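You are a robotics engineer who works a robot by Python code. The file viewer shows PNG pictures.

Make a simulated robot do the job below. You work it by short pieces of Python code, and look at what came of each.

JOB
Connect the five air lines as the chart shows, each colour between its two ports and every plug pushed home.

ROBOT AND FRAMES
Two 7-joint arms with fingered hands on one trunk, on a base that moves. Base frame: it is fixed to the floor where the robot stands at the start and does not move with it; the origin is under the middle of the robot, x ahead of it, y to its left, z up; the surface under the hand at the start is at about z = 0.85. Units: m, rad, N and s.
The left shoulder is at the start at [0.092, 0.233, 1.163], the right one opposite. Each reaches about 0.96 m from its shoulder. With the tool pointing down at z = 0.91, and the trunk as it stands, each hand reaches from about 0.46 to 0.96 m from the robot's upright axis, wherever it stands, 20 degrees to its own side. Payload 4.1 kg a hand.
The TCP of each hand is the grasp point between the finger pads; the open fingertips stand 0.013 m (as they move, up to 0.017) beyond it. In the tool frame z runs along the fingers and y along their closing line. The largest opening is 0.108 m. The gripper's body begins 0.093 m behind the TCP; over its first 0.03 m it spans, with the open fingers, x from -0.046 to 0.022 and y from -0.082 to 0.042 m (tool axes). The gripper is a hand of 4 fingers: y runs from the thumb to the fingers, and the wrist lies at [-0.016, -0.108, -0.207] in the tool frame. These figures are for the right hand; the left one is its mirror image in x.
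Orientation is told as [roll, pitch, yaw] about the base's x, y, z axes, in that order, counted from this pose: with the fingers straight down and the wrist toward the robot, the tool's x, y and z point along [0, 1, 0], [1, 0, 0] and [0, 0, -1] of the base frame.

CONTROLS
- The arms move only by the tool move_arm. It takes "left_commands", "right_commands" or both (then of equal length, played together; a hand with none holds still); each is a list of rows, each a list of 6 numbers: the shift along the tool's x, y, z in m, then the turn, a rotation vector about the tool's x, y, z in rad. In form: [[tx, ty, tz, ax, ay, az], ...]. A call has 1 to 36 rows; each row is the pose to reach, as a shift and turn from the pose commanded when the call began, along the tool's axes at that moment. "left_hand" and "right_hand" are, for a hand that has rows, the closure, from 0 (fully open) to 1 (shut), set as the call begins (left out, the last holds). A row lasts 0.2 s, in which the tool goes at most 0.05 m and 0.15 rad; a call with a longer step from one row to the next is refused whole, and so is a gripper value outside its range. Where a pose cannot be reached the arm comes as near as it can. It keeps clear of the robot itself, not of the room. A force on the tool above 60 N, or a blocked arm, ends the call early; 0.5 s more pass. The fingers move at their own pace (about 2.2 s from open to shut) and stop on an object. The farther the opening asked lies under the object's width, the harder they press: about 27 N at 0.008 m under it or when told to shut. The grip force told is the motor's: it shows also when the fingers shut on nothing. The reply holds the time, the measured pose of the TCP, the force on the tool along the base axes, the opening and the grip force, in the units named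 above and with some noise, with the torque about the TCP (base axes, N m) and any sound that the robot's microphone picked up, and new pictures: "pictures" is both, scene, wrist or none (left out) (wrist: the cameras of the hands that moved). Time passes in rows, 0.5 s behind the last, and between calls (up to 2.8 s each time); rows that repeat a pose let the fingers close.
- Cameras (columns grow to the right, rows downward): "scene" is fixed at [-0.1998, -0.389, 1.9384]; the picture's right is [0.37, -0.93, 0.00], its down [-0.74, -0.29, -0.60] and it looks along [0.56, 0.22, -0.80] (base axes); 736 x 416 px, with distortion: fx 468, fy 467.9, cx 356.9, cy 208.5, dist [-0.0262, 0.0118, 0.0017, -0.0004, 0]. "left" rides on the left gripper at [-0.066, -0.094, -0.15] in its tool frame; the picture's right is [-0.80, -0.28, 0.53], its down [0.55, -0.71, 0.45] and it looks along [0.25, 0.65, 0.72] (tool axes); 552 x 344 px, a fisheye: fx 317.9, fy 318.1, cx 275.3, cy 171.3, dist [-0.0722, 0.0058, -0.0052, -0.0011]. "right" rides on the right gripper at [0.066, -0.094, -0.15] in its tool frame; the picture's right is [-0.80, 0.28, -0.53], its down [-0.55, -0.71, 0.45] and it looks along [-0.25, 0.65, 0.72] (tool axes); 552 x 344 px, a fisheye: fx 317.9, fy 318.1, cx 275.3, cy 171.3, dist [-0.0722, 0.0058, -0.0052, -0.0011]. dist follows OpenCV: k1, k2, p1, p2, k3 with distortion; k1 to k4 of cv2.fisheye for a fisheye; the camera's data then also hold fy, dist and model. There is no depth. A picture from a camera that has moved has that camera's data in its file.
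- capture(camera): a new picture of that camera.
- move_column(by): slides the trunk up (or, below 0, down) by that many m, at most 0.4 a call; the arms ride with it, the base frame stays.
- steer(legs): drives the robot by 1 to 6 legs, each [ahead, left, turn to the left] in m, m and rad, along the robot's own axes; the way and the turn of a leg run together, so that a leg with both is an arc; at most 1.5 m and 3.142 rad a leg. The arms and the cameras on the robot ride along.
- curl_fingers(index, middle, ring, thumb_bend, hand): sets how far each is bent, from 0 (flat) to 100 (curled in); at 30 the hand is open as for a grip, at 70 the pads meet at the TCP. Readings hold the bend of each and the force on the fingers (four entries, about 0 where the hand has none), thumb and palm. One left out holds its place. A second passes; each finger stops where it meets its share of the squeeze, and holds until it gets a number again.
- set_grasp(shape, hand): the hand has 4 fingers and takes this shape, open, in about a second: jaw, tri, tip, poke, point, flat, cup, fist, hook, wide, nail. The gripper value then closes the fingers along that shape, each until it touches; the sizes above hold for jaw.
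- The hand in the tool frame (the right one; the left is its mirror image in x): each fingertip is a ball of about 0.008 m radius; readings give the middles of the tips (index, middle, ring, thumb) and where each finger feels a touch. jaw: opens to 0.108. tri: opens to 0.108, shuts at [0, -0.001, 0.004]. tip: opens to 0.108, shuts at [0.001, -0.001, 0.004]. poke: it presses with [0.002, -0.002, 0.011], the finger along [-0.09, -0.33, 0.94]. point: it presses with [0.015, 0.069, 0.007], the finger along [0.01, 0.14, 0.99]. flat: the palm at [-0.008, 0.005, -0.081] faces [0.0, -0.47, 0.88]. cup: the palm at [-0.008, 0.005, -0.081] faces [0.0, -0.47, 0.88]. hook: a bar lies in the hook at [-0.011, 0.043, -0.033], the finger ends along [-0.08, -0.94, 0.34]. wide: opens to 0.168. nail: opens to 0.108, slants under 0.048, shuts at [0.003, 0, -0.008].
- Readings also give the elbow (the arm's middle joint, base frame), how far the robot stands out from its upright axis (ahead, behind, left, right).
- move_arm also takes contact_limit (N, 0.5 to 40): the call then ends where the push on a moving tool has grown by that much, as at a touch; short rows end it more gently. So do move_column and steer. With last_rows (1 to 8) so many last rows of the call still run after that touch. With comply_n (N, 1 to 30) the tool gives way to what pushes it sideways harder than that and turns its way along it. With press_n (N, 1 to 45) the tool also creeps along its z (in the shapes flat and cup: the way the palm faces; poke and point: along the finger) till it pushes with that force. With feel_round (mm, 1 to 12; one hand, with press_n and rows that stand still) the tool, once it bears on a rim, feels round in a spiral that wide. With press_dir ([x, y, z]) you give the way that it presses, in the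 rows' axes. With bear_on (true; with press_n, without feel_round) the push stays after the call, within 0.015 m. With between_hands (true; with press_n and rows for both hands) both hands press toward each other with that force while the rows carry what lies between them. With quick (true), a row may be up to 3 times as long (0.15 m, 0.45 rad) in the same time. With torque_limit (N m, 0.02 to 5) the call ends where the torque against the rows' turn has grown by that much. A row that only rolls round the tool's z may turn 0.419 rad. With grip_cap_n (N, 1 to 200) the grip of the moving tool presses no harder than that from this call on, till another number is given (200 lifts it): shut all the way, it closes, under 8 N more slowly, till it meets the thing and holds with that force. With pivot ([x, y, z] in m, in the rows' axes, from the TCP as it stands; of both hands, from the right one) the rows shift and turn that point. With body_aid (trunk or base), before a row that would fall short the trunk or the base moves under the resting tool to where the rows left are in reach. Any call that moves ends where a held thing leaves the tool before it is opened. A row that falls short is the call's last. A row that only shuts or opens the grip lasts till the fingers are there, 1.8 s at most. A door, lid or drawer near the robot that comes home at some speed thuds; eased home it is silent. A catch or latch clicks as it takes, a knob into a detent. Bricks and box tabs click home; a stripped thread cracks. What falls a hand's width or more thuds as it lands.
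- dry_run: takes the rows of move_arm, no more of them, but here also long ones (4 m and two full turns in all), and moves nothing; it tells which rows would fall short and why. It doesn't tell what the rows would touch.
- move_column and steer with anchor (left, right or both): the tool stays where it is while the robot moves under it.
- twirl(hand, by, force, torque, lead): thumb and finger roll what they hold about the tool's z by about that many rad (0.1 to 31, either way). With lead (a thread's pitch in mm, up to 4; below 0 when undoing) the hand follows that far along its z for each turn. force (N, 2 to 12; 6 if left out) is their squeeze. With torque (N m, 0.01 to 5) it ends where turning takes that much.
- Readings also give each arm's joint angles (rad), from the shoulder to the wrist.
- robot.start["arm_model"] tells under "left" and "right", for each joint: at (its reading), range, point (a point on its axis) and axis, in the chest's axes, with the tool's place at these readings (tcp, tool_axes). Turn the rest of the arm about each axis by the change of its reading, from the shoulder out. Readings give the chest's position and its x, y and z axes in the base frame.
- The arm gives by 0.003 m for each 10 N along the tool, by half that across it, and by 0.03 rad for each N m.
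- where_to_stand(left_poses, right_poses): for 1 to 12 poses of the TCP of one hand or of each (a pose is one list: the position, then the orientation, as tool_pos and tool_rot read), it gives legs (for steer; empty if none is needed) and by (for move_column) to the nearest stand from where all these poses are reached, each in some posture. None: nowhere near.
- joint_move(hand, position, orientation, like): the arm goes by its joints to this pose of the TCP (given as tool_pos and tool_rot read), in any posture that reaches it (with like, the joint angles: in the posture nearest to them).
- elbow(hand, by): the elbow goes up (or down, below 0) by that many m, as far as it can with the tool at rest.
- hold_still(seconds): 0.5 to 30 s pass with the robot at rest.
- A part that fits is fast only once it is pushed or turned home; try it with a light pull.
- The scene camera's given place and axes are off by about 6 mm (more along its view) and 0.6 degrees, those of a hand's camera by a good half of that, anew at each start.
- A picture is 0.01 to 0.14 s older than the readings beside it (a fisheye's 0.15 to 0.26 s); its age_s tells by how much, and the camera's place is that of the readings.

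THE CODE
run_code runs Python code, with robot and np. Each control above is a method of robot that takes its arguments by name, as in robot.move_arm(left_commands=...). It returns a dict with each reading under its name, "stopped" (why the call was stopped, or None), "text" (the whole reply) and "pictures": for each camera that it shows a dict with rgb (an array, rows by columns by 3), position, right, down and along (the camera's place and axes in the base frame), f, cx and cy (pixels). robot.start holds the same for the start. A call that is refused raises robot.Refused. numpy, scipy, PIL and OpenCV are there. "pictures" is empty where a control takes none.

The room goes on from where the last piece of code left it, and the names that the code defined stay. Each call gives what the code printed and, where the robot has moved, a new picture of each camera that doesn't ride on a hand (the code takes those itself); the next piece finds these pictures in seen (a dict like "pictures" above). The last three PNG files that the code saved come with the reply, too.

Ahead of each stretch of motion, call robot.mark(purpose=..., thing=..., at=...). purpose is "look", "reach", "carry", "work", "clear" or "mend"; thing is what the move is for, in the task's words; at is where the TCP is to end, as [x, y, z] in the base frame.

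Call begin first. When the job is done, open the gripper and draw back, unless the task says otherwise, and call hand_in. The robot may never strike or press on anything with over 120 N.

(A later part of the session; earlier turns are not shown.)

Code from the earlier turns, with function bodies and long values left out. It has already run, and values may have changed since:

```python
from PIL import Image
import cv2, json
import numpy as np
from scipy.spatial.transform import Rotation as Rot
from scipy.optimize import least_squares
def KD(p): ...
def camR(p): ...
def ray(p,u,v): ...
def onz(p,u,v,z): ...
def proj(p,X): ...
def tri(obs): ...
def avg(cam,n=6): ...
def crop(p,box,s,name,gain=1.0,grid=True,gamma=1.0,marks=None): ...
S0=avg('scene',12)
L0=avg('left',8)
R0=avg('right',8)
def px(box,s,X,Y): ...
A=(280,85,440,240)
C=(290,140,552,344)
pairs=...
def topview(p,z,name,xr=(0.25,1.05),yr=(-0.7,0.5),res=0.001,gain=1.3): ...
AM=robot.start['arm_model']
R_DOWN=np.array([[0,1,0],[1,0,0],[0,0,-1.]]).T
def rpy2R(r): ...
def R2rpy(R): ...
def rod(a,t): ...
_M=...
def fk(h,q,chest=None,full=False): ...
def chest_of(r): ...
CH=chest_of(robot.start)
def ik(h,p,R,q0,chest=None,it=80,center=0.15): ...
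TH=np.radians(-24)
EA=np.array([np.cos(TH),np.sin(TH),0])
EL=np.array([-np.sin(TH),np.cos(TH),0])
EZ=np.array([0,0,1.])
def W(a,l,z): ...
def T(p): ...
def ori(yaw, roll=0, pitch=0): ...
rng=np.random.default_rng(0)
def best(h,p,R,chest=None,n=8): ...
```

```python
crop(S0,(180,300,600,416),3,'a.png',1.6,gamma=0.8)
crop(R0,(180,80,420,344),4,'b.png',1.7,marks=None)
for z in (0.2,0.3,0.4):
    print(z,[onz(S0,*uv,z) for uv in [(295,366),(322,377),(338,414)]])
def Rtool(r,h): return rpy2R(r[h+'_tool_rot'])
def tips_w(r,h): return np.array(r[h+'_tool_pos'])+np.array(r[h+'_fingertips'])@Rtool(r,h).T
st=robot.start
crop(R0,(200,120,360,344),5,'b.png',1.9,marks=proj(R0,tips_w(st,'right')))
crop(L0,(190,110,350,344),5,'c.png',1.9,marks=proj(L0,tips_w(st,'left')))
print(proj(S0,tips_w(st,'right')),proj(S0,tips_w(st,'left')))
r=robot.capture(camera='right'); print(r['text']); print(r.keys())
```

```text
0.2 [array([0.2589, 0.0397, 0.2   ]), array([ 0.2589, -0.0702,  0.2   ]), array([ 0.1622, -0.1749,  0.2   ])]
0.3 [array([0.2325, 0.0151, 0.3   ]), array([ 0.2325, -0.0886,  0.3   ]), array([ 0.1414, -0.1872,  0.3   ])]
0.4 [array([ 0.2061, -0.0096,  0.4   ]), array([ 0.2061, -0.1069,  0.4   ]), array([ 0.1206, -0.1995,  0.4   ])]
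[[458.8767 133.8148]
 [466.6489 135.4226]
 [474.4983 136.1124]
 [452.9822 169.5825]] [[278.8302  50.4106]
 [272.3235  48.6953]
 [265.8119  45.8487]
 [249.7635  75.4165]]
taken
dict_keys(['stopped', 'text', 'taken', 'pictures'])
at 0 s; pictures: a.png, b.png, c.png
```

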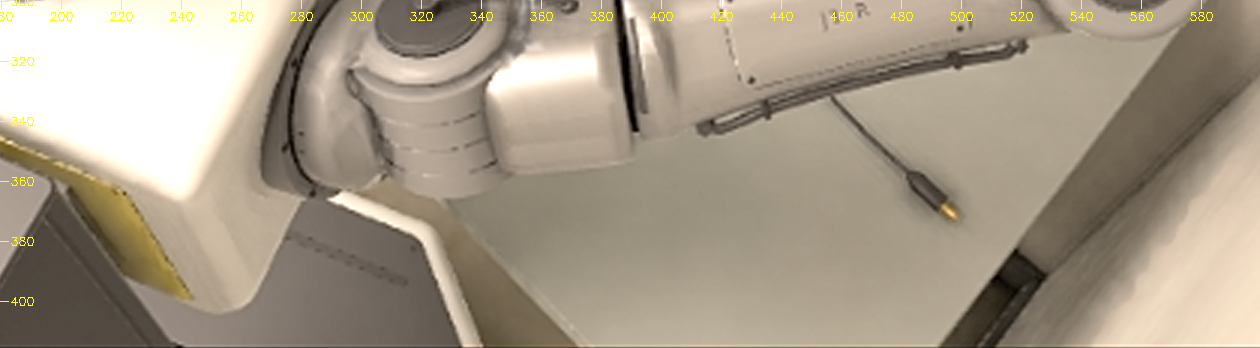

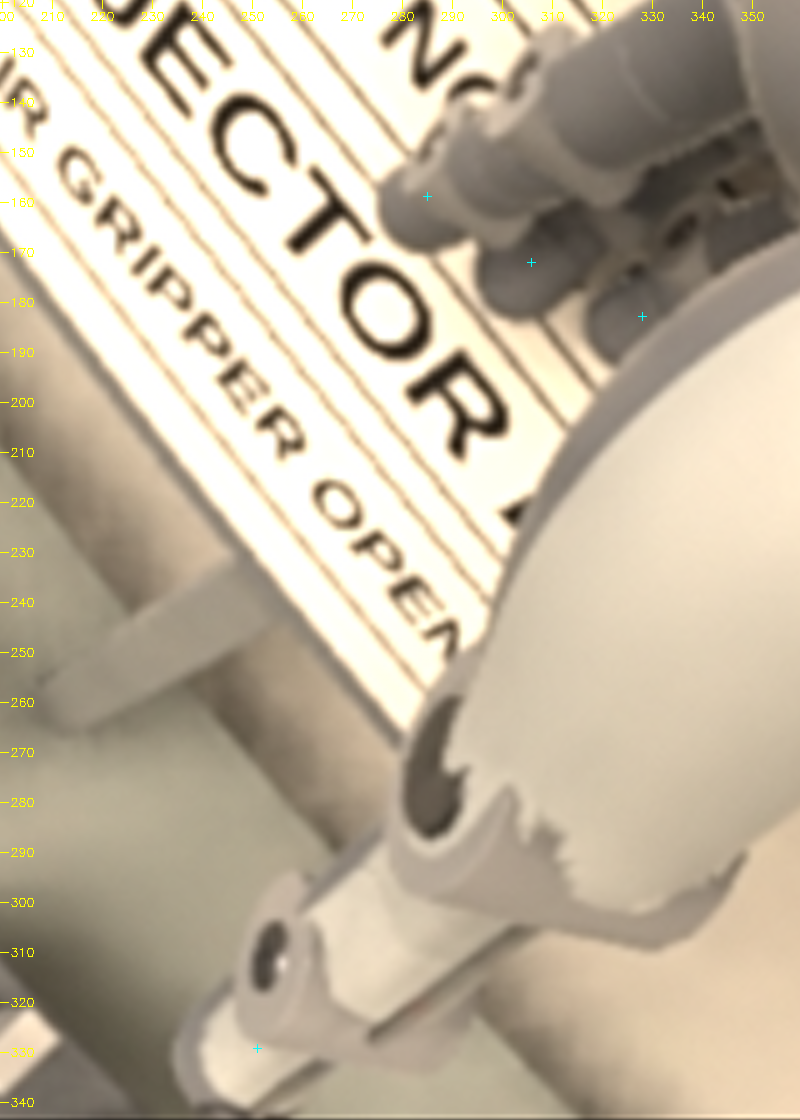

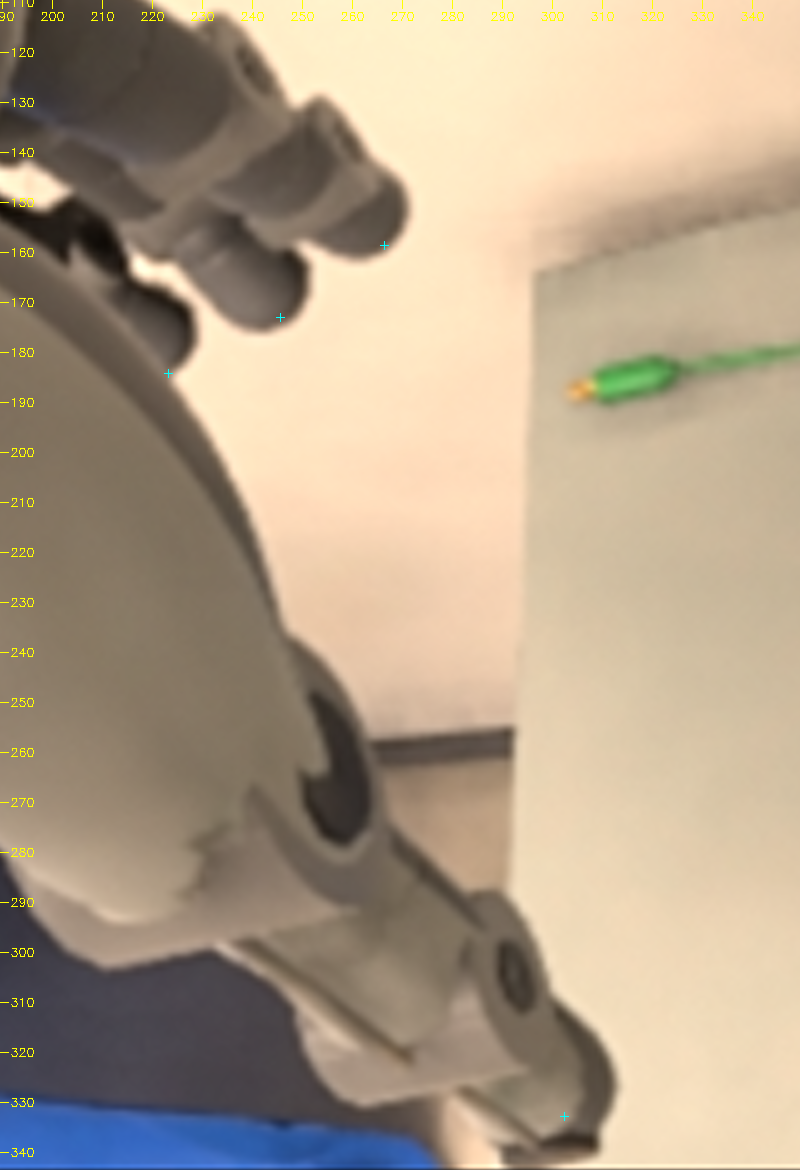

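```python
for uv in [(527,391),(519,383),(506,415),(510,400)]:
    print(uv,T(onz(S0,*uv,0.0)),T(onz(S0,*uv,0.08)))
def ona(p,u,v,a):
    o,d=ray(p,u,v); return o+d*(a-o@EA)/(d@EA)
print('chart',[T(ona(S0,*uv,0.775)) for uv in [(366,10),(362,110),(484,189),(499,80)]])
print('posts',T(onz(S0,381,157,0.85)),T(onz(S0,455,211,0.85)))
print('edge',T(onz(S0,372,415,0.85)),T(onz(S0,330,367,0.85)))
def chest_at(a,l,hd,dz=0):
    R=rod(EZ,TH+np.radians(hd)); return W(a,l,1.1441+dz),R
def follow(h,poses,q0,chest,steps=4):
    q=np.array(q0); p0,R0_=fk(h,q,chest); out=[]
    for p,R in poses:
        rv=Rot.from_matrix(R@R0_.T).as_rotvec()
        for s in np.linspace(0,1,steps+1)[1:]:
            q,e,er,mg,el=ik(h,p0+(p-p0)*s,Rot.from_rotvec(rv*s).as_matrix()@R0_,q,chest,22 if s<1 else 40)
        p0,R0_=p,R
        out.append(round(float(mg),2) if e<0.002 and er<0.02 else -round(float(e),3))
    return out
Lt={'pick blue':(0.558,-0.30,0),'pick black':(0.455,-0.39,0),'pick yel':(0.40,-0.09,0),'pick red':(0.285,0.02,0),'P':(0.59,0.16,90),'C':(0.59,0.05,90),'CLOSE':(0.59,-0.15,90),'noz':(0.59,-0.28,90)}
Rt={'pick blue':(0.558,0.26,0),'pick black':(0.497,0.183,0),'pick yel':(0.45,0.3,0),'pick red':(0.33,0.35,0),'pick green':(0.745,0.59,0),'reg':(0.59,0.40,-90),'ej':(0.59,0.277,-90),'A':(0.59,0.125,-90),'D':(0.59,0.014,-90)}
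def scan(h,tg,b):
    ch=chest_at(*b)
    return [follow(h,[(W(a,l,0.86 if y==0 else 0.9),ori(y))],_M[h]['at'],ch)[0] for a,l,y in tg.values()]
print(list(Lt))
for b in [(0,0,24),(0,0,0),(0,0,-20),(0,-0.1,0),(0,-0.1,-15),(-0.05,-0.05,-15),(0,0.1,-25)]:
    print(b,scan('left',Lt,b),scan('right',Rt,b))
print(list(Rt))
for b in [(0,0.15,24),(0,0.25,15),(0,0.3,24),(0,0.35,10),(0.05,0.3,24)]:
    print(b,scan('left',Lt,b),scan('right',Rt,b))
```

```text
(527, 391) [ 0.8496 -0.525  -0.    ] [ 0.8135 -0.5214  0.08  ]
(519, 383) [ 0.8533 -0.4842  0.    ] [ 0.8171 -0.4823  0.08  ]
(506, 415) [ 0.713  -0.5183  0.    ] [ 0.6825 -0.515   0.08  ]
(510, 400) [ 0.7714 -0.4968  0.    ] [ 0.7386 -0.4943  0.08  ]
chart [array([0.775 , 0.3451, 1.3014]), array([0.775 , 0.3555, 0.9641]), array([ 0.775 , -0.1065,  0.9768]), array([ 0.775 , -0.0598,  1.3059])]
posts [0.7535 0.2466 0.85  ] [ 0.7518 -0.0533  0.85  ]
edge [ 0.18   -0.2757  0.85  ] [ 0.1856 -0.1334  0.85  ]
['pick blue', 'pick black', 'pick yel', 'pick red', 'P', 'C', 'CLOSE', 'noz']
(0, 0, 24) [-0.156, -0.24, 0.37, -0.033, 0.26, 0.26, -0.332, -0.328] [0.66, 0.58, 0.61, 0.38, -0.25, -0.051, 0.09, 0.3, 0.33]
(0, 0, 0) [0.29, 0.02, 0.15, -0.118, -0.001, 0.0, 0.14, -0.104] [0.37, 0.53, 0.23, 0.02, -0.634, -0.21, -0.183, 0.19, 0.32]
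(0, 0, -20) [0.47, 0.43, -0.033, -0.173, -0.008, -0.002, 0.0, 0.08] [-0.039, 0.2, -0.066, -0.134, -0.692, -0.417, -0.359, -0.158, 0.15]
(0, -0.1, 0) [0.54, 0.3, -0.026, -0.118, 0.06, -0.001, 0.05, 0.13] [0.04, 0.3, -0.04, -0.155, -0.733, -0.401, -0.193, -0.121, 0.21]
(0, -0.1, -15) [0.44, 0.42, -0.091, -0.085, -0.001, -0.007, 0.0, 0.0] [-0.249, 0.02, -0.207, -0.254, -0.532, -0.442, -0.353, -0.269, -0.093]
(-0.05, -0.05, -15) [0.52, 0.48, -0.018, -0.153, 0.02, -0.002, 0.03, 0.09] [-0.196, 0.14, -0.134, -0.185, -0.71, -0.551, -0.345, -0.16, -0.043]
(0, 0.1, -25) [0.5, 0.25, 0.12, -0.078, -0.01, 0.0, 0.0, -0.033] [0.15, 0.36, 0.09, -0.033, -0.642, -0.432, -0.283, -0.028, 0.31]
['pick blue', 'pick black', 'pick yel', 'pick red', 'pick green', 'reg', 'ej', 'A', 'D']
(0, 0.15, 24) [-0.325, -0.382, 0.02, 0.17, 0.15, -0.3, -0.374, -0.427] [0.53, 0.21, 0.44, 0.49, -0.068, 0.15, 0.29, 0.33, 0.3]
(0, 0.25, 15) [-0.499, -0.636, -0.068, 0.07, 0.05, -0.11, -0.314, -0.487] [0.44, 0.15, 0.28, 0.27, -0.065, 0.25, 0.33, 0.34, 0.31]
(0, 0.3, 24) [-0.666, -0.695, -0.213, -0.061, -0.326, -0.266, -0.394, -0.586] [0.24, -0.007, 0.05, 0.04, 0.79, 0.31, 0.33, 0.29, 0.25]
(0, 0.35, 10) [-0.481, -0.566, -0.204, -0.044, -0.073, -0.223, -0.413, -0.5] [0.36, 0.12, 0.12, 0.04, 0.53, 0.32, 0.35, 0.34, 0.32]
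(0.05, 0.3, 24) [-0.637, -0.626, -0.192, -0.065, -0.127, -0.418, -0.426, -0.555] [0.1, -0.063, -0.013, 0.03, 0.82, 0.34, 0.35, 0.28, 0.23]
at 0 s; pictures: none, as the robot has not moved
```

```python
def follow2(h,poses,q0,chest,steps=4):
    q=np.array(q0); p0,R0_=fk(h,q,chest); out=[]
    for p,R in poses:
        rv=Rot.from_matrix(R@R0_.T).as_rotvec()
        for s in np.linspace(0,1,steps+1)[1:]:
            q,e,er,mg,el=ik(h,p0+(p-p0)*s,Rot.from_rotvec(rv*s).as_matrix()@R0_,q,chest,20 if s<1 else 40)
        p0,R0_=p,R
    pts=fk(h,q,chest,True)[2]
    return (round(float(mg),2) if e<0.002 and er<0.02 else -round(float(e),3)),q,T(pts)
Rt={'bl-L':(0.558,0.26,0),'bk-L':(0.497,0.183,0),'ye-L':(0.45,0.49,0),'rd-L':(0.33,0.596,0),'gr-L':(0.745,0.59,0),'reg':(0.59,0.40,-90),'P':(0.59,0.16,-90),'D':(0.59,0.014,-90),'noz':(0.59,-0.28,-90),'bl-R':(0.558,-0.30,-180),'bk-R':(0.46,-0.25,-180),'ye-R':(0.40,-0.09,-180),'rd-R':(0.285,0.02,-180)}
def scan2(b,v=False):
    ch=chest_at(*b); o=[]
    for k,(a,l,y) in Rt.items():
        ps=[(W(a,l,0.9 if y==-90 else 0.86),ori(y))]
        if y==-180: ps=[(W(0.5,0.0,0.95),ori(-90))]+ps
        m,q,pts=follow2('right',ps,_M['right']['at'],ch); o.append(m)
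        if v: print(k,m,np.round(q,2),'elbow',np.round(pts[3],2),'wrist',np.round(pts[5],2))
    return o
print(list(Rt))
for b in [(0,0.2,24,0),(0,0.25,24,0),(-0.03,0.3,24,0),(-0.03,0.3,10,0),(-0.05,0.35,10,0),(0,0.25,24,0.1),(-0.03,0.3,24,0.1),(-0.03,0.3,10,0.1),(-0.05,0.25,35,0.05)]:
    print(b,scan2(b))
scan2((-0.03,0.3,24,0.05),True)
```

```text
['bl-L', 'bk-L', 'ye-L', 'rd-L', 'gr-L', 'reg', 'P', 'D', 'noz', 'bl-R', 'bk-R', 'ye-R', 'rd-R']
(0, 0.2, 24, 0) [0.41, 0.11, 0.6, 0.3, -0.007, 0.22, 0.32, 0.27, 0.56, 0.33, 0.51, 0.41, 0.04]
(0, 0.25, 24, 0) [0.31, 0.03, 0.58, 0.39, 0.51, 0.27, 0.31, 0.25, 0.56, 0.31, 0.51, 0.46, 0.05]
(-0.03, 0.3, 24, 0) [0.32, 0.07, 0.57, 0.52, 0.64, 0.28, 0.29, 0.26, 0.6, 0.23, 0.44, 0.57, 0.16]
(-0.03, 0.3, 10, 0) [0.52, 0.24, 0.65, 0.31, -0.036, 0.24, 0.34, 0.33, 0.51, 0.15, 0.29, 0.42, 0.28]
(-0.05, 0.35, 10, 0) [0.52, 0.27, 0.64, 0.43, -0.027, 0.27, 0.34, 0.34, 0.59, -0.087, 0.25, 0.37, 0.37]
(0, 0.25, 24, 0.1) [0.37, 0.14, 0.6, 0.28, 0.22, 0.32, 0.38, 0.37, 0.73, 0.46, 0.68, 0.59, 0.21]
(-0.03, 0.3, 24, 0.1) [0.35, 0.17, 0.59, 0.41, 0.43, 0.34, 0.38, 0.39, 0.76, 0.34, 0.6, 0.74, 0.31]
(-0.03, 0.3, 10, 0.1) [0.41, 0.29, 0.58, 0.2, -0.067, 0.29, 0.4, 0.42, 0.66, 0.22, 0.43, 0.56, 0.42]
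(-0.05, 0.25, 35, 0.05) [0.35, 0.09, 0.55, 0.56, 0.55, 0.29, 0.31, 0.33, 0.52, 0.42, 0.59, 0.56, 0.18]
bl-L 0.36 [ 1.15  1.22 -1.38  2.15 -2.41  1.38 -1.38] elbow [ 0.48 -0.06  1.2 ] wrist [0.45 0.24 1.07]
bk-L 0.11 [ 0.84  1.42 -1.15  2.4  -2.49  1.42 -1.4 ] elbow [ 0.42 -0.14  1.19] wrist [0.39 0.17 1.07]
ye-L 0.58 [ 1.68  0.47 -1.8   1.87 -2.11  1.43 -0.84] elbow [0.5  0.26 1.26] wrist [0.34 0.47 1.07]
rd-L 0.46 [ 1.85  0.06 -1.81  1.64 -1.88  1.43 -0.69] elbow [0.41 0.4  1.28] wrist [0.22 0.58 1.07]
gr-L 0.56 [ 1.5   0.29 -1.61  0.6  -1.95  1.03 -1.91] elbow [0.48 0.3  1.18] wrist [0.64 0.57 1.07]
reg 0.31 [ 1.66  0.56 -1.92  1.21 -1.35  1.69 -0.29] elbow [0.51 0.22 1.26] wrist [0.57 0.51 1.11]
P 0.34 [ 1.53  1.16 -1.84  1.71 -1.64  1.67 -0.33] elbow [ 0.5  -0.01  1.28] wrist [0.57 0.27 1.11]
D 0.33 [ 1.26  1.51 -1.59  1.81 -1.84  1.68 -0.56] elbow [ 0.43 -0.13  1.26] wrist [0.57 0.12 1.11]
noz 0.68 [ 0.54  1.89 -1.16  1.47 -1.83  1.2  -1.17] elbow [ 0.31 -0.21  1.3 ] wrist [ 0.57 -0.17  1.11]
bl-R 0.3 [ 0.77  1.57 -1.62  0.69 -1.06  1.71 -0.43] elbow [ 0.38 -0.18  1.21] wrist [ 0.67 -0.28  1.07]
bk-R 0.53 [ 0.6   1.84 -1.51  1.32 -1.04  1.47 -0.16] elbow [ 0.31 -0.22  1.28] wrist [ 0.57 -0.23  1.07]
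ye-R 0.66 [ 0.69  1.87 -1.48  1.84 -1.12  1.35  0.34] elbow [ 0.31 -0.22  1.29] wrist [ 0.51 -0.07  1.07]
rd-R 0.23 [ 0.68  1.82 -1.48  2.29 -1.28  1.16  0.83] elbow [ 0.32 -0.21  1.28] wrist [0.39 0.04 1.07]
at 0 s; pictures: none, as the robot has not moved
```

```python
crop(S0,(0,0,260,260),4,'a.png',1.8,gamma=0.8)
crop(L0,(30,230,330,344),4,'b.png',2.2,gamma=0.8)
for uv in [(225,140),(120,50),(165,160),(140,90),(78,235),(0,170),(0,110)]:
    print(uv,T(onz(S0,*uv,0.0)))
for uv in [(290,260),(130,265),(85,305),(260,335),(100,320)]:
    print(uv,T(onz(L0,*uv,0.0)))
```

```text
(225, 140) [0.8073 1.5166 0.    ]
(120, 50) [0.7972 2.7988 0.    ]
(165, 160) [0.4716 1.6232 0.    ]
(140, 90) [ 0.6785  2.2916 -0.    ]
(78, 235) [-0.1097  1.4764 -0.    ]
(0, 170) [-0.2324  2.2136  0.    ]
(0, 110) [-0.0477  2.7418  0.    ]
(290, 260) [0.8369 1.1568 0.    ]
(130, 265) [0.8373 2.696  0.    ]
(85, 305) [0.3586 3.5566 0.    ]
(260, 335) [ 0.428   1.3089 -0.    ]
(100, 320) [0.2654 3.1315 0.    ]
at 0 s; pictures: a.png, b.png
```

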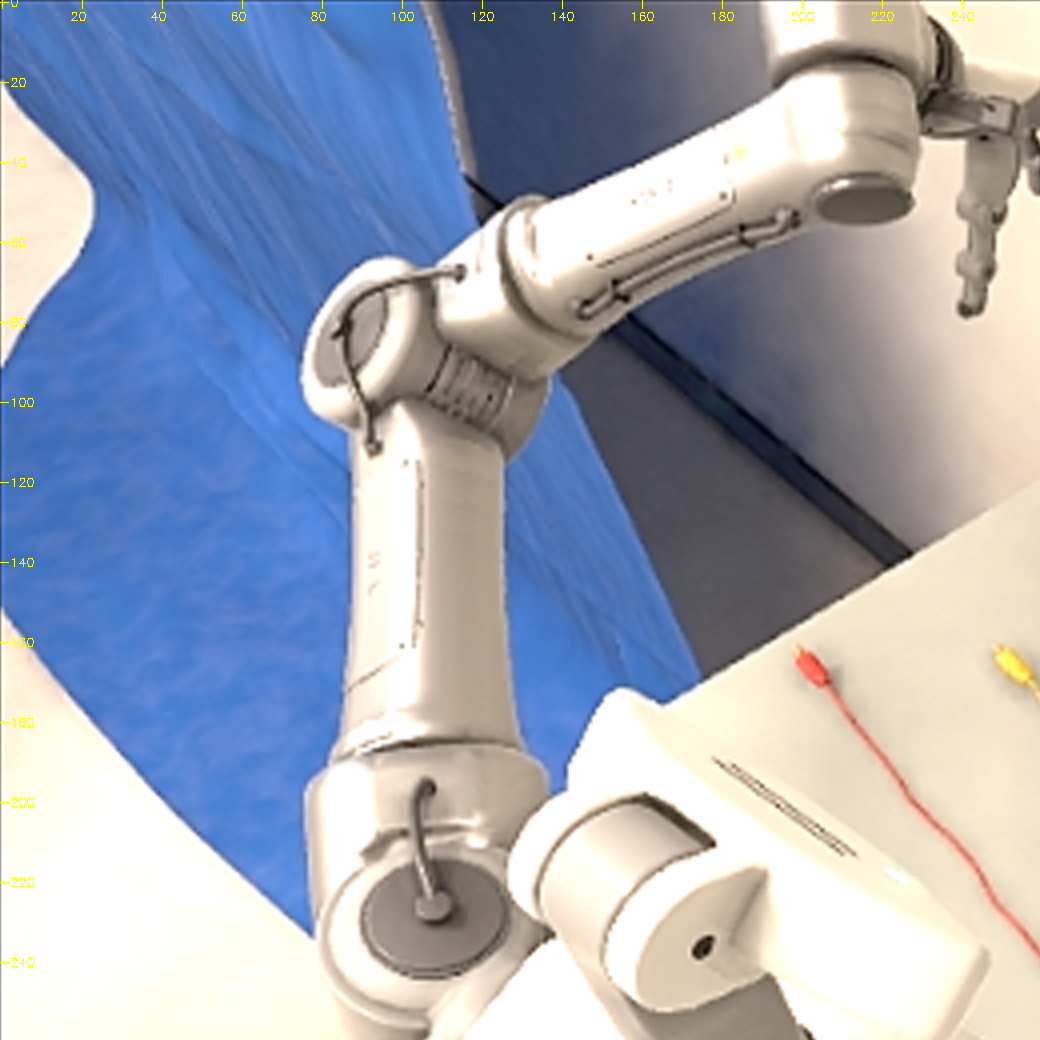

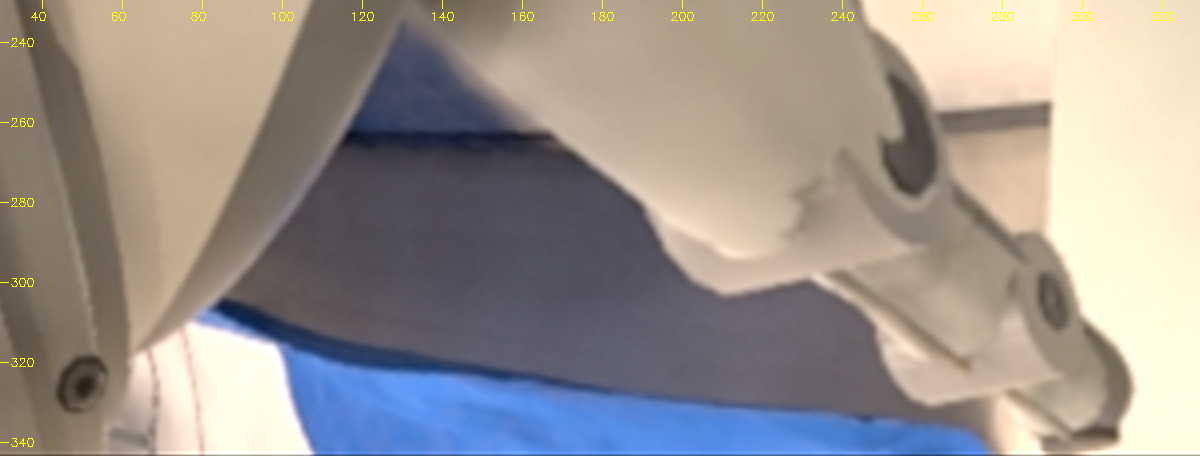

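```python
d=W(-0.035,0.285,0)
robot.mark(purpose='reach',thing='blue air line',at=(np.array(st['right_tool_pos'])+d+[0,0,0.08]).tolist())
r=robot.steer(legs=[[float(d[0]),float(d[1]),0.0]]); print(r['text'])
S1=avg('scene',8); R1=avg('right',6); L1=avg('left',6); r1=r
r=robot.move_column(by=0.08); print(r['text'])
S2=avg('scene',12); R2=avg('right',6); L2=avg('left',6); r2=r
crop(S2,(0,0,736,416),2,'a.png',1.2,grid=False)
crop(R2,(0,0,552,344),2,'b.png',1.4,grid=False)
crop(L2,(0,0,552,344),2,'c.png',1.4,grid=False)
```

```text
t: 2.4
left_tool_pos: [0.7296, 0.4722, 1.2306]
left_tool_rot: [0.0, 0.002, 0.003]
left_wrist_force: [0.3, 0.0, 0.2]
left_wrist_torque: [0.0, 0.0, -0.04]
left_width: 0.1078
left_grip_force: 0.0
left_shape: jaw
left_bend: [30.0, 30.0, 30.0, 30.0]
left_finger forces: [0.1, 0.1, 0.0, 0.0, 0.0, 0.0]
left_fingertips: [[-0.009, 0.0611, 0.0044], [0.0098, 0.061, 0.0038], [0.0284, 0.0613, 0.0], [0.0071, -0.0606, 0.0019]]
left_joint angles: [1.52, 1.014, -0.717, 1.909, 1.3, -1.833, 1.105]
left_elbow: [0.4778, 0.7315, 1.242]
right_tool_pos: [0.6774, -0.0473, 1.1606]
right_tool_rot: [0.002, 0.003, 0.004]
right_wrist_force: [-0.6, 0.8, -0.3]
right_wrist_torque: [0.03, 0.01, -0.01]
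right_width: 0.1079
right_grip_force: 0.0
right_shape: jaw
right_bend: [30.0, 30.0, 30.0, 30.0]
right_finger forces: [0.0, 0.1, 0.0, 0.1, 0.0, 0.1]
right_fingertips: [[0.0087, 0.0609, 0.0048], [-0.01, 0.0617, 0.0041], [-0.0282, 0.0618, -0.0001], [-0.0072, -0.0601, 0.0013]]
right_joint angles: [1.312, 1.433, -0.693, 1.759, -1.696, 1.527, -2.503]
right_elbow: [0.3597, -0.2873, 1.2354]
trunk travel left (down, up): [-0.65, 0.29]
robot x, y, heading: [0.0852, 0.276, 0.005]
stands out: [0.728, 0.289, 0.534, 0.638]
chest position: [0.0897, 0.2765, 1.1428]
chest axes: [[1.0, 0.003, -0.0043], [-0.003, 1.0, 0.0], [0.0043, 0.0, 1.0]]
t: 4.0
left_tool_pos: [0.7296, 0.4728, 1.3111]
left_tool_rot: [0.001, 0.002, 0.003]
left_wrist_force: [0.4, -0.3, -0.1]
left_wrist_torque: [-0.01, 0.01, 0.0]
left_width: 0.1078
left_grip_force: 0.0
left_shape: jaw
left_bend: [30.0, 30.0, 30.0, 30.0]
left_finger forces: [0.0, 0.1, 0.0, 0.0, 0.1, 0.0]
left_fingertips: [[-0.009, 0.0611, 0.0044], [0.0098, 0.061, 0.0038], [0.0284, 0.0613, 0.0], [0.0071, -0.0606, 0.0019]]
left_joint angles: [1.524, 1.014, -0.717, 1.906, 1.302, -1.833, 1.103]
left_elbow: [0.4773, 0.7304, 1.3228]
right_tool_pos: [0.6762, -0.0484, 1.2401]
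right_tool_rot: [0.002, 0.003, 0.004]
right_wrist_force: [0.1, 0.2, 0.8]
right_wrist_torque: [0.0, -0.03, -0.02]
right_width: 0.1079
right_grip_force: 0.1
right_shape: jaw
right_bend: [30.0, 30.0, 30.0, 30.0]
right_finger forces: [0.1, 0.0, 0.0, 0.0, 0.0, 0.0]
right_fingertips: [[0.0087, 0.0609, 0.0048], [-0.01, 0.0617, 0.0041], [-0.0282, 0.0618, -0.0001], [-0.0072, -0.0601, 0.0013]]
right_joint angles: [1.319, 1.433, -0.698, 1.756, -1.695, 1.527, -2.505]
right_elbow: [0.3578, -0.2875, 1.3149]
trunk travel left (down, up): [-0.73, 0.21]
robot x, y, heading: [0.0851, 0.2759, 0.005]
stands out: [0.728, 0.289, 0.533, 0.639]
chest position: [0.0899, 0.2746, 1.2201]
chest axes: [[1.0, 0.0027, -0.0043], [-0.0027, 1.0, 0.0007], [0.0043, -0.0007, 1.0]]
at 4 s; pictures: scene, a.png, b.png, c.png
```

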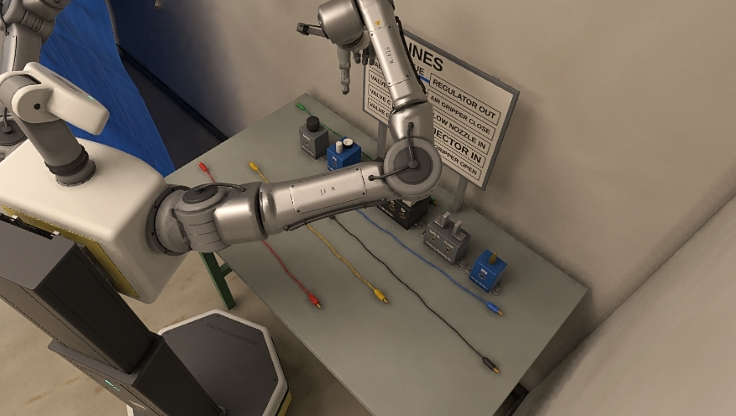

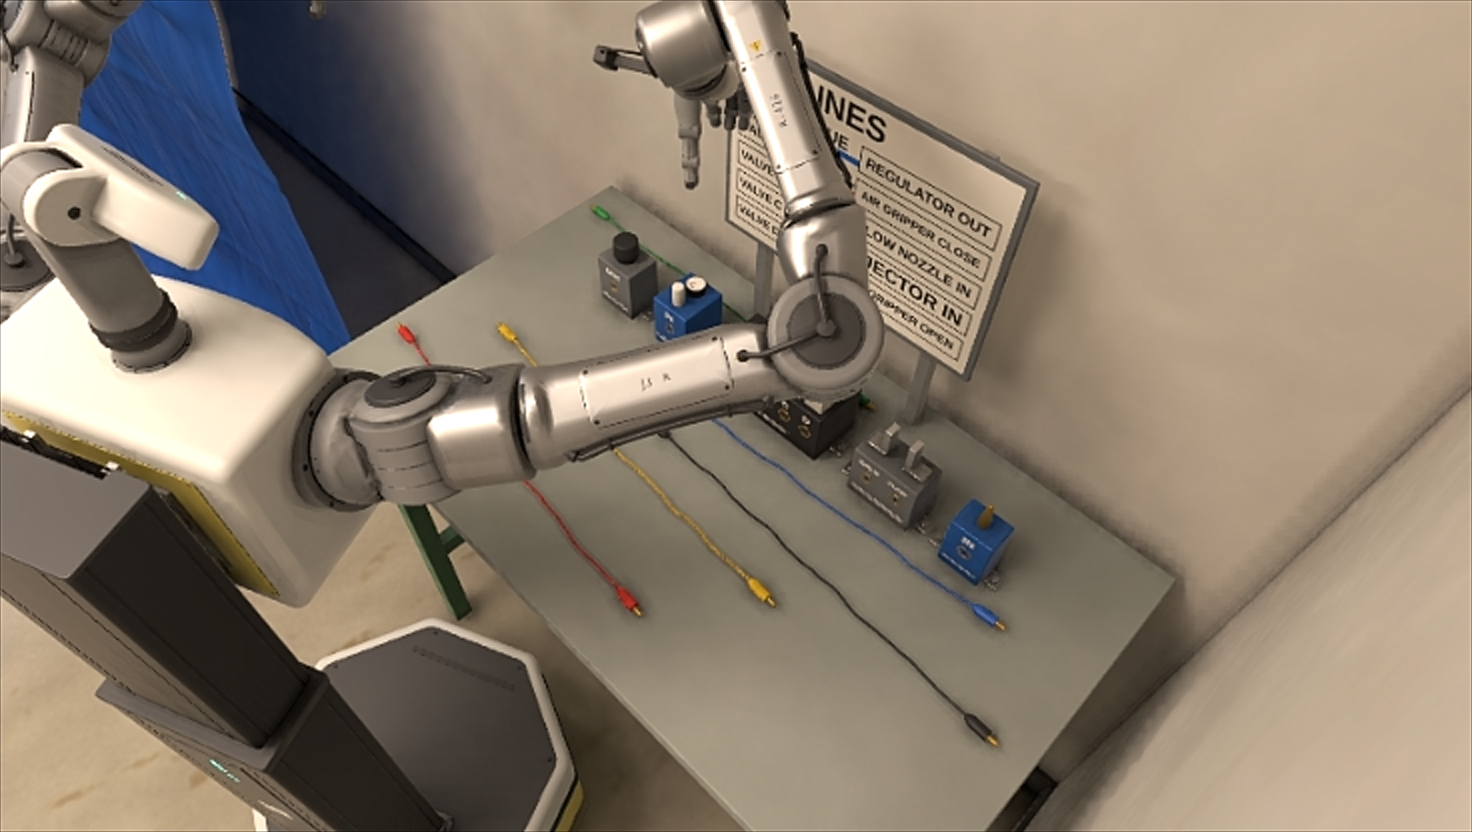

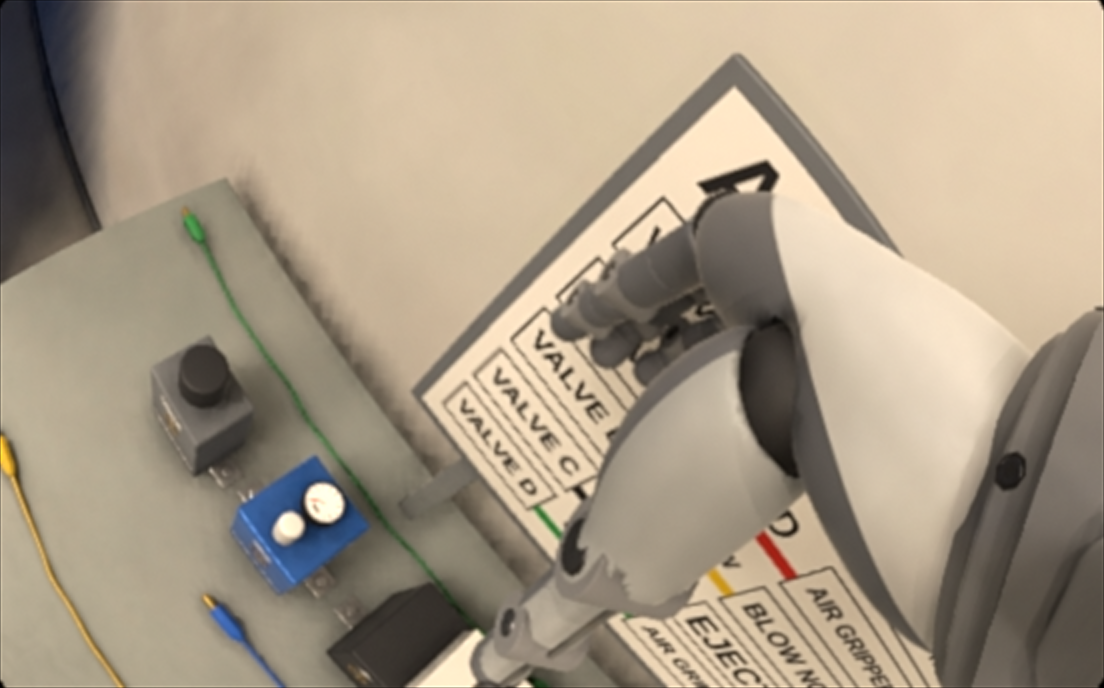

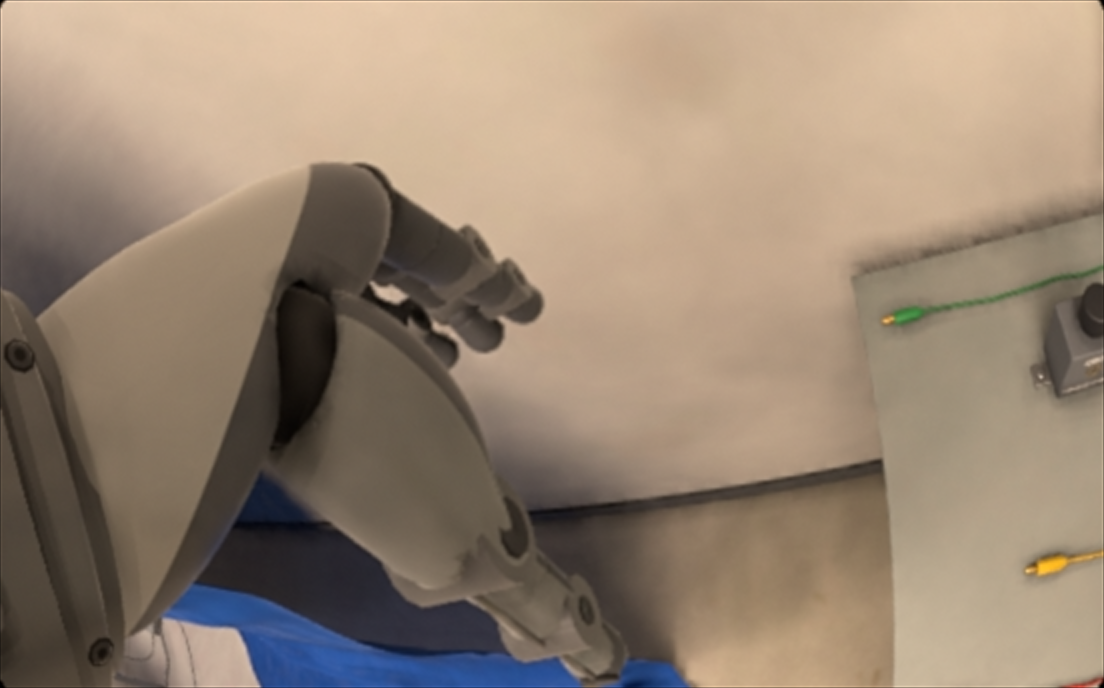

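```python
ps=[robot.capture(camera='right')['pictures']['right'] for i in range(10)]
print(np.array([p['position'] for p in ps])); print(np.array([p['along'] for p in ps]).std(0))
print([ (np.array(p['position'])-r_['right_tool_pos'])@Rtool(r_,'right') for p,r_ in ((R0,st),(R1,r1),(R2,r2))])
print([ Rtool(r_,'right').T@camR(p) for p,r_ in ((R0,st),(R1,r1),(R2,r2))])
crop(R1,(40,60,300,344),4,'a.png',1.5)
crop(R2,(40,60,300,344),4,'b.png',1.5)
crop(R0,(0,0,260,344),3.5,'c.png',1.5)
```

```text
[[0.5823 0.017  1.3905]
 [0.5823 0.017  1.3905]
 [0.5823 0.017  1.3905]
 [0.5823 0.017  1.3905]
 [0.5823 0.017  1.3905]
 [0.5823 0.017  1.3905]
 [0.5823 0.017  1.3905]
 [0.5823 0.017  1.3905]
 [0.5823 0.017  1.3905]
 [0.5823 0.017  1.3905]]
[0. 0. 0.]
[array([ 0.0658, -0.0954, -0.151 ]), array([ 0.0658, -0.0947, -0.1498]), array([ 0.0661, -0.0941, -0.15  ])]
[array([[-0.7974, -0.5501, -0.2482],
       [ 0.2838, -0.7048,  0.6502],
       [-0.5326,  0.448 ,  0.7181]]), array([[-0.7979, -0.5483, -0.2504],
       [ 0.2818, -0.7066,  0.6491],
       [-0.5328,  0.4474,  0.7183]]), array([[-0.7976, -0.5487, -0.2503],
       [ 0.2824, -0.7065,  0.6489],
       [-0.5329,  0.4469,  0.7185]])]
at 4 s; pictures: a.png, b.png, c.png
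```

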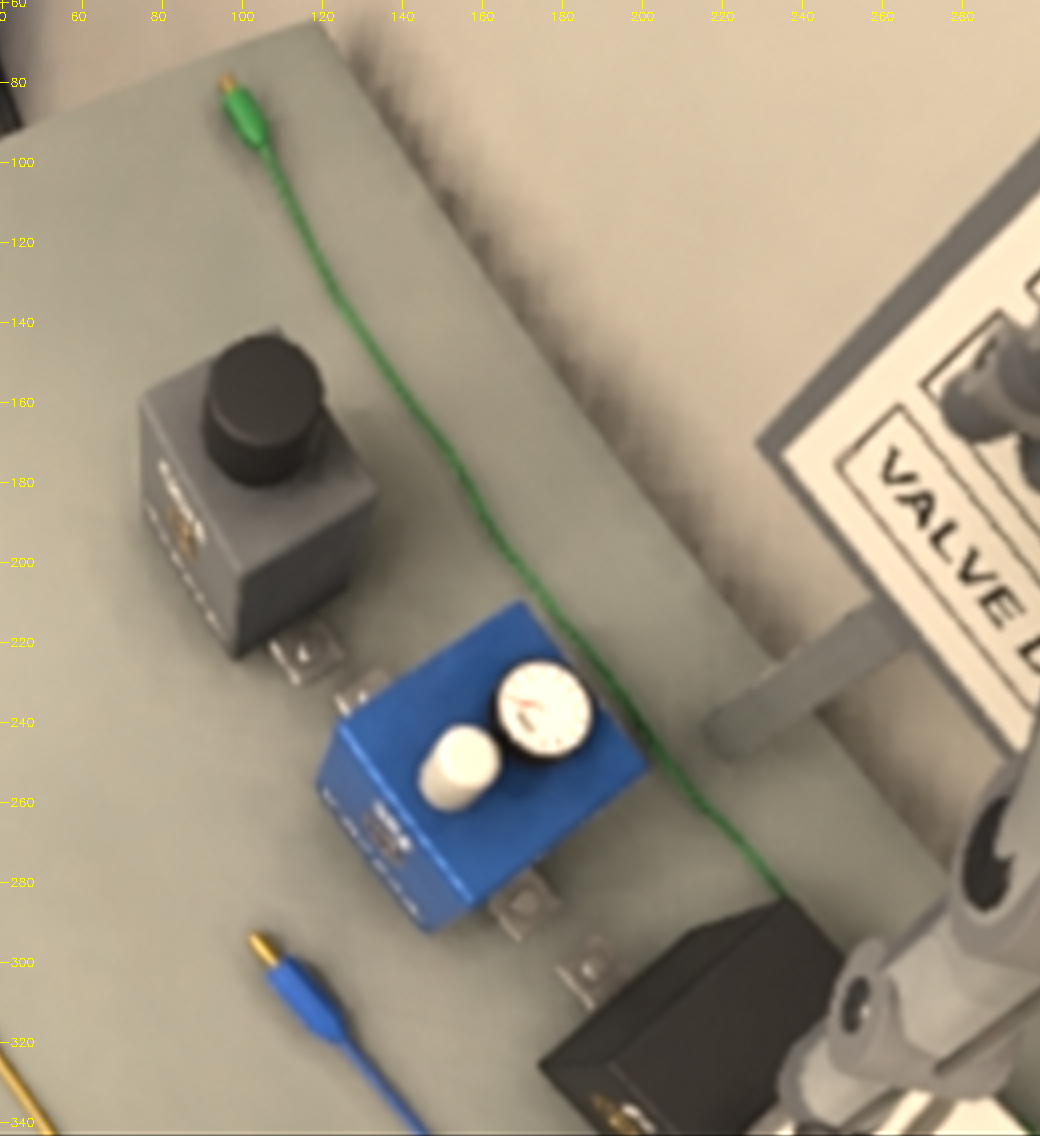

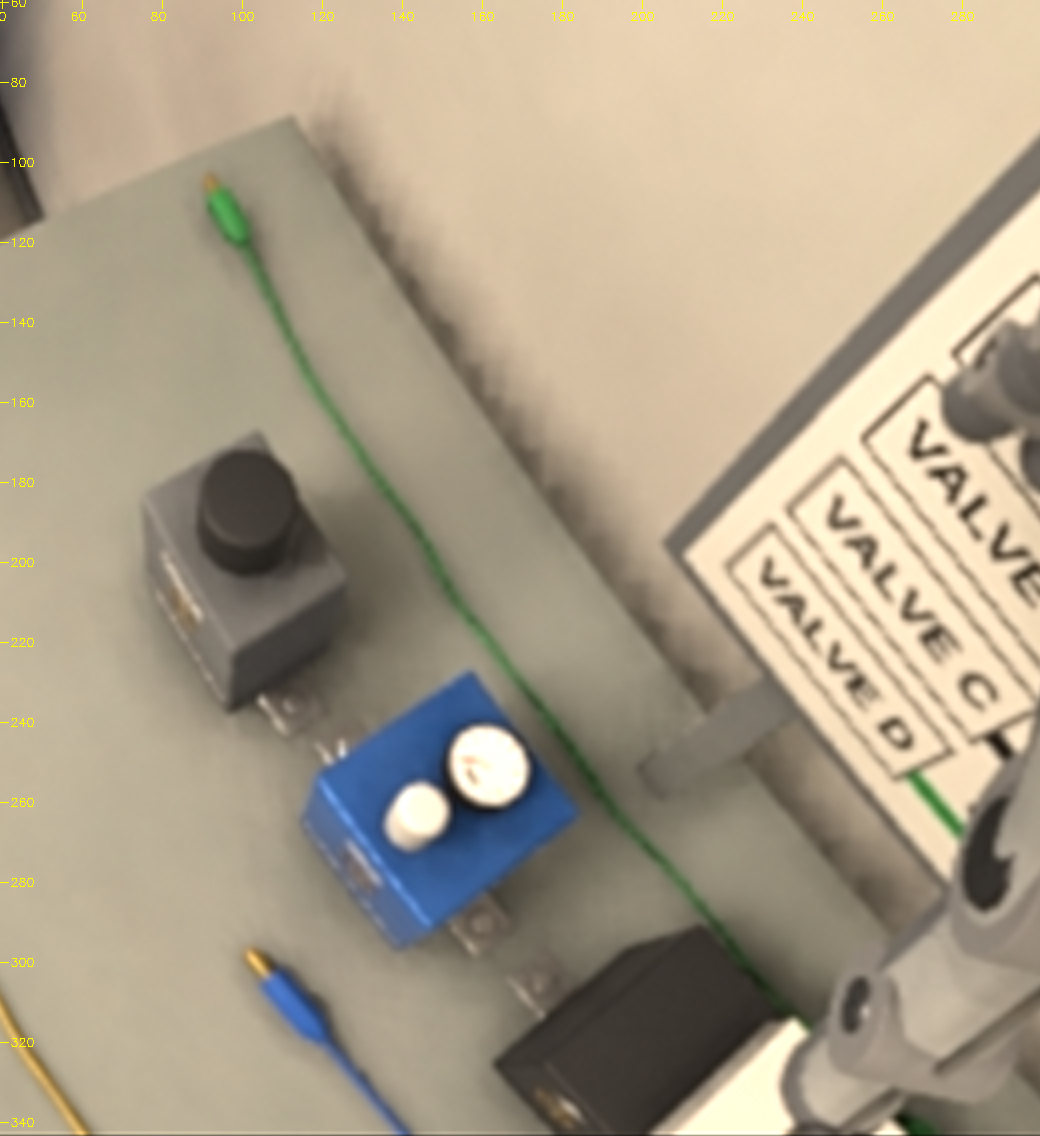

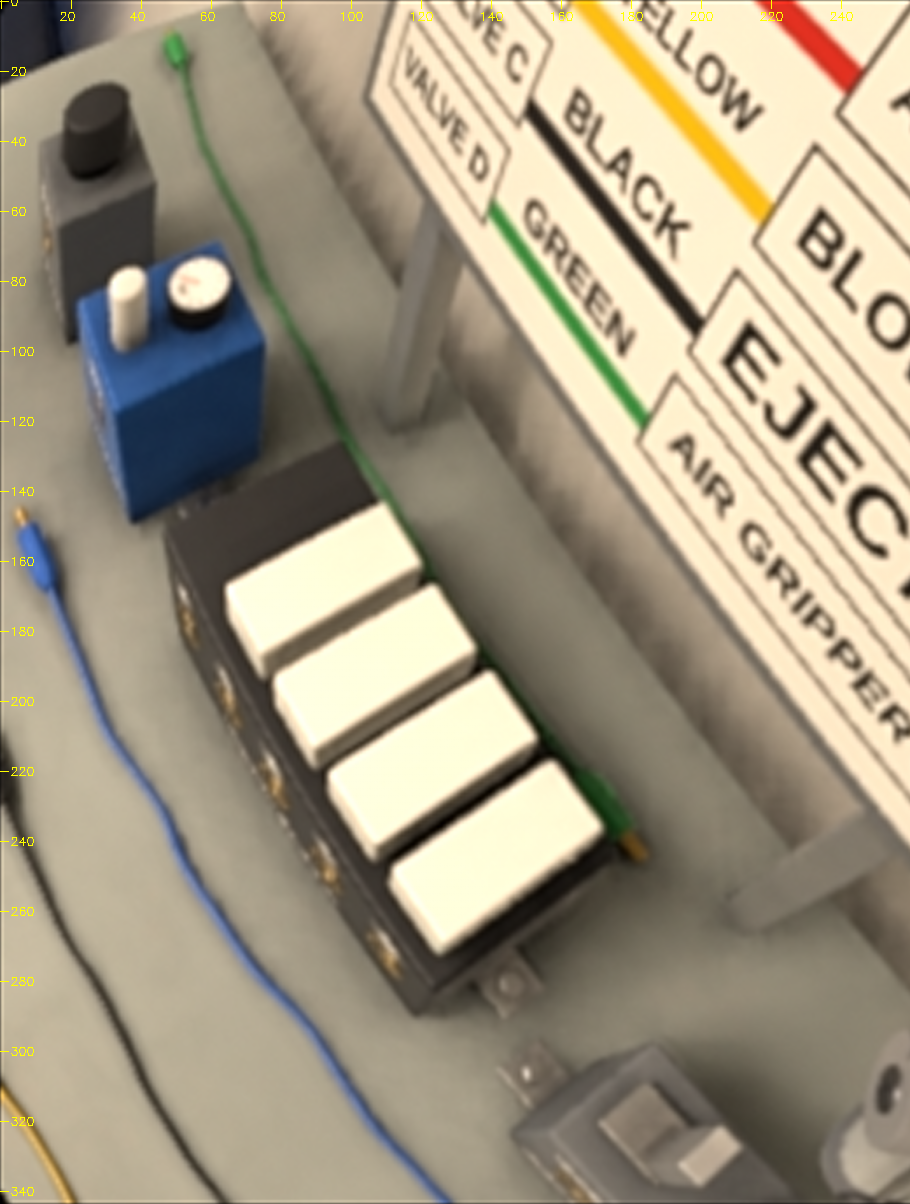

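```python
V={'S':('scene',S0),'R0':('right',R0),'R1':('right',R1),'R2':('right',R2),'L0':('left',L0)}
OBS={}
def add(view,box,s,d,w=1.0):
    for k,(X,Y) in d.items(): OBS[(view,k)]=(*px(box,s,X,Y),w)
add('R1',(40,60),4,dict(eTFL=(341,724),eTFR=(472,905),eTBL=(521,601),eTBR=(649,769),eBFL=(315,785),eBFR=(427,934),gauge=(545,707),rTFL=(138,398),rTFR=(242,577),rTBL=(277,325),rTBR=(378,490),rBFR=(234,660),tc=(320,21),chBL=(780,454),blLt=(252,935),grLt=(224,75),vBFL=(537,1064)))
add('R2',(40,60),4,dict(eTFL=(321,772),eTFR=(428,925),eTBL=(470,670),eTBR=(579,813),eBFL=(302,820),eBFR=(397,950),gauge=(490,765),rTFL=(142,497),rTFR=(232,654),rTBL=(258,430),rTBR=(346,575),rBFR=(228,714),tc=(293,115),chBL=(684,553),blLt=(250,951),grLt=(208,175),vBFL=(493,1065)))
add('R0',(0,0),3.5,dict(eTFL=(78,302),eTFR=(118,405),eTBL=(219,241),eTBR=(265,343),eBFR=(132,523),gauge=(199,282),rTFR=(58,223),rTBR=(156,181),rBFR=(67,344),tc=(240,3),chBL=(371,95),blLt=(19,509),vBFR=(417,1018),vTFL=(163,515),grRt=(643,857)))
add('S',A,7,dict(eTFL=(328,448),eTFR=(441,530),eTBL=(459,358),eTBR=(568,436),eBFL=(333,583),eBFR=(442,668),gauge=(476,400),rTFL=(134,298),rTFR=(243,381),rTBR=(339,316),rBFR=(253,523),tc=(180,58),chBL=(592,172),blLt=(286,684),grLt=(108,125),vBFL=(547,750),vBFR=(890,1015),vTFL=(545,607),grRt=(1100,835),reg=(190,408),ej=(382,552),P=(581,703)))
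add('L0',C,5,dict(eTFL=(865,310),eTFR=(1063,260),eTBL=(812,80),eTBR=(1004,36),eBFL=(866,408),eBFR=(1040,372),gauge=(929,98),rTFL=(462,402),rTFR=(700,355),rTBL=(450,228),rTBR=(668,180),rBFR=(720,440),tc=(35,122),blLt=(968,547),grLt=(68,242),vBFL=(1186,320),reg=(598,421),ej=(962,340),P=(1263,253)))
CAL={c:np.zeros(6) for c in ('scene','left','right')}
def corr(p,c,x=None):
    x=CAL[c] if x is None else x
    R=camR(p); q=dict(p); q['position']=np.array(p['position'])+R@x[:3]
    R2_=R@Rot.from_rotvec(x[3:]).as_matrix(); q['right'],q['down'],q['along']=R2_.T; return q
def CV(n): return corr(V[n][1],V[n][0])
PT={}
EXTRA=[]
def ba(verbose=True):
    names=sorted({k for v,k in OBS if sum(1 for vv,kk in OBS if kk==k)>=2})
    for k in names:
        PT[k]=tri([(CV(v),*OBS[(v,kk)][:2]) for v,kk in OBS if kk==k])[0]
    idx={k:i for i,k in enumerate(names)}; cams=['scene','left','right']
    byv={v:[(idx[k],*OBS[(vv,k)]) for vv,k in OBS if vv==v and k in idx] for v in V}
    byv={v:np.array(o) for v,o in byv.items() if o}
    sig={'scene':[.005,.005,.008,.012,.012,.012],'left':[.004]*3+[.007]*3,'right':[.004]*3+[.007]*3}
    def res(x,split=False):
        X=x[18:].reshape(-1,3); out={}
        for v,o in byv.items():
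            c=V[v][0]; i=cams.index(c)
            out[v]=((proj(corr(V[v][1],c,x[6*i:6*i+6]),X[o[:,0].astype(int)])-o[:,1:3])*o[:,3:4]/0.5).ravel()
        if split: return out
        ex=[f({c:x[6*i:6*i+6] for i,c in enumerate(cams)},{k:X[i] for k,i in idx.items()}) for f in EXTRA]
        return np.concatenate(list(out.values())+[x[6*i:6*i+6]/sig[c] for i,c in enumerate(cams)]+ex)
    x0=np.r_[np.concatenate([CAL[c] for c in cams]),np.concatenate([PT[k] for k in names])]
    s=least_squares(res,x0,loss='soft_l1',f_scale=2.0,x_scale=0.001)
    for i,c in enumerate(cams): CAL[c]=s.x[6*i:6*i+6]
    for k,i in idx.items(): PT[k]=s.x[18+3*i:21+3*i]
    sd=np.sqrt(np.diag(np.linalg.inv(s.jac.T@s.jac)))
    if verbose:
        for i,c in enumerate(cams): print(c,CAL[c],'sd',sd[6*i:6*i+6])
        o=res(s.x,True)
        print({v:round(float(np.sqrt(np.mean(e**2))*0.5),2) for v,e in o.items()})
        for v,e in o.items():
            for j,ee in enumerate(e.reshape(-1,2)*0.5):
                if np.hypot(*ee)>1.5: print('  big',v,names[int(byv[v][j,0])],np.round(ee,1))
ba()
for k,X in PT.items(): print(k,T(X))
```

```text
scene [-0.0003 -0.0013  0.0011  0.001   0.0164 -0.003 ] sd [0.0043 0.0042 0.0051 0.0035 0.0036 0.0037]
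left [ 0.0035  0.0015  0.0024 -0.006   0.0044 -0.0023] sd [0.0032 0.003  0.003  0.0043 0.0043 0.0036]
right [ 0.0013 -0.002  -0.0032 -0.0005 -0.0007  0.0063] sd [0.003  0.003  0.0031 0.0025 0.003  0.0014]
{'S': 0.26, 'R0': 0.32, 'R1': 0.29, 'R2': 0.31, 'L0': 0.35}
P [0.6157 0.1616 0.9023]
blLt [0.5593 0.2823 0.858 ]
chBL [0.7542 0.2962 1.0195]
eBFL [0.6152 0.3132 0.8559]
eBFR [0.6157 0.246  0.8529]
eTBL [0.6933 0.3142 0.9403]
eTBR [0.6932 0.2462 0.9404]
eTFL [0.6172 0.3133 0.9401]
eTFR [0.6169 0.247  0.9416]
ej [0.6143 0.28   0.9032]
gauge [0.6708 0.28   0.956 ]
grLt [0.7449 0.6221 0.8547]
grRt [ 0.7459 -0.0168  0.8613]
rBFR [0.6152 0.3681 0.8539]
rTBL [0.6725 0.4401 0.9409]
rTBR [0.672  0.3693 0.9423]
rTFL [0.6146 0.4397 0.9407]
rTFR [0.6144 0.3667 0.9438]
reg [0.6147 0.4046 0.9006]
tc [0.8126 0.6444 0.8461]
vBFL [0.617  0.1833 0.8519]
vBFR [ 0.6172 -0.0145  0.8565]
vTFL [0.6191 0.1891 0.9401]
at 4 s; pictures: none, as the robot has not moved
```

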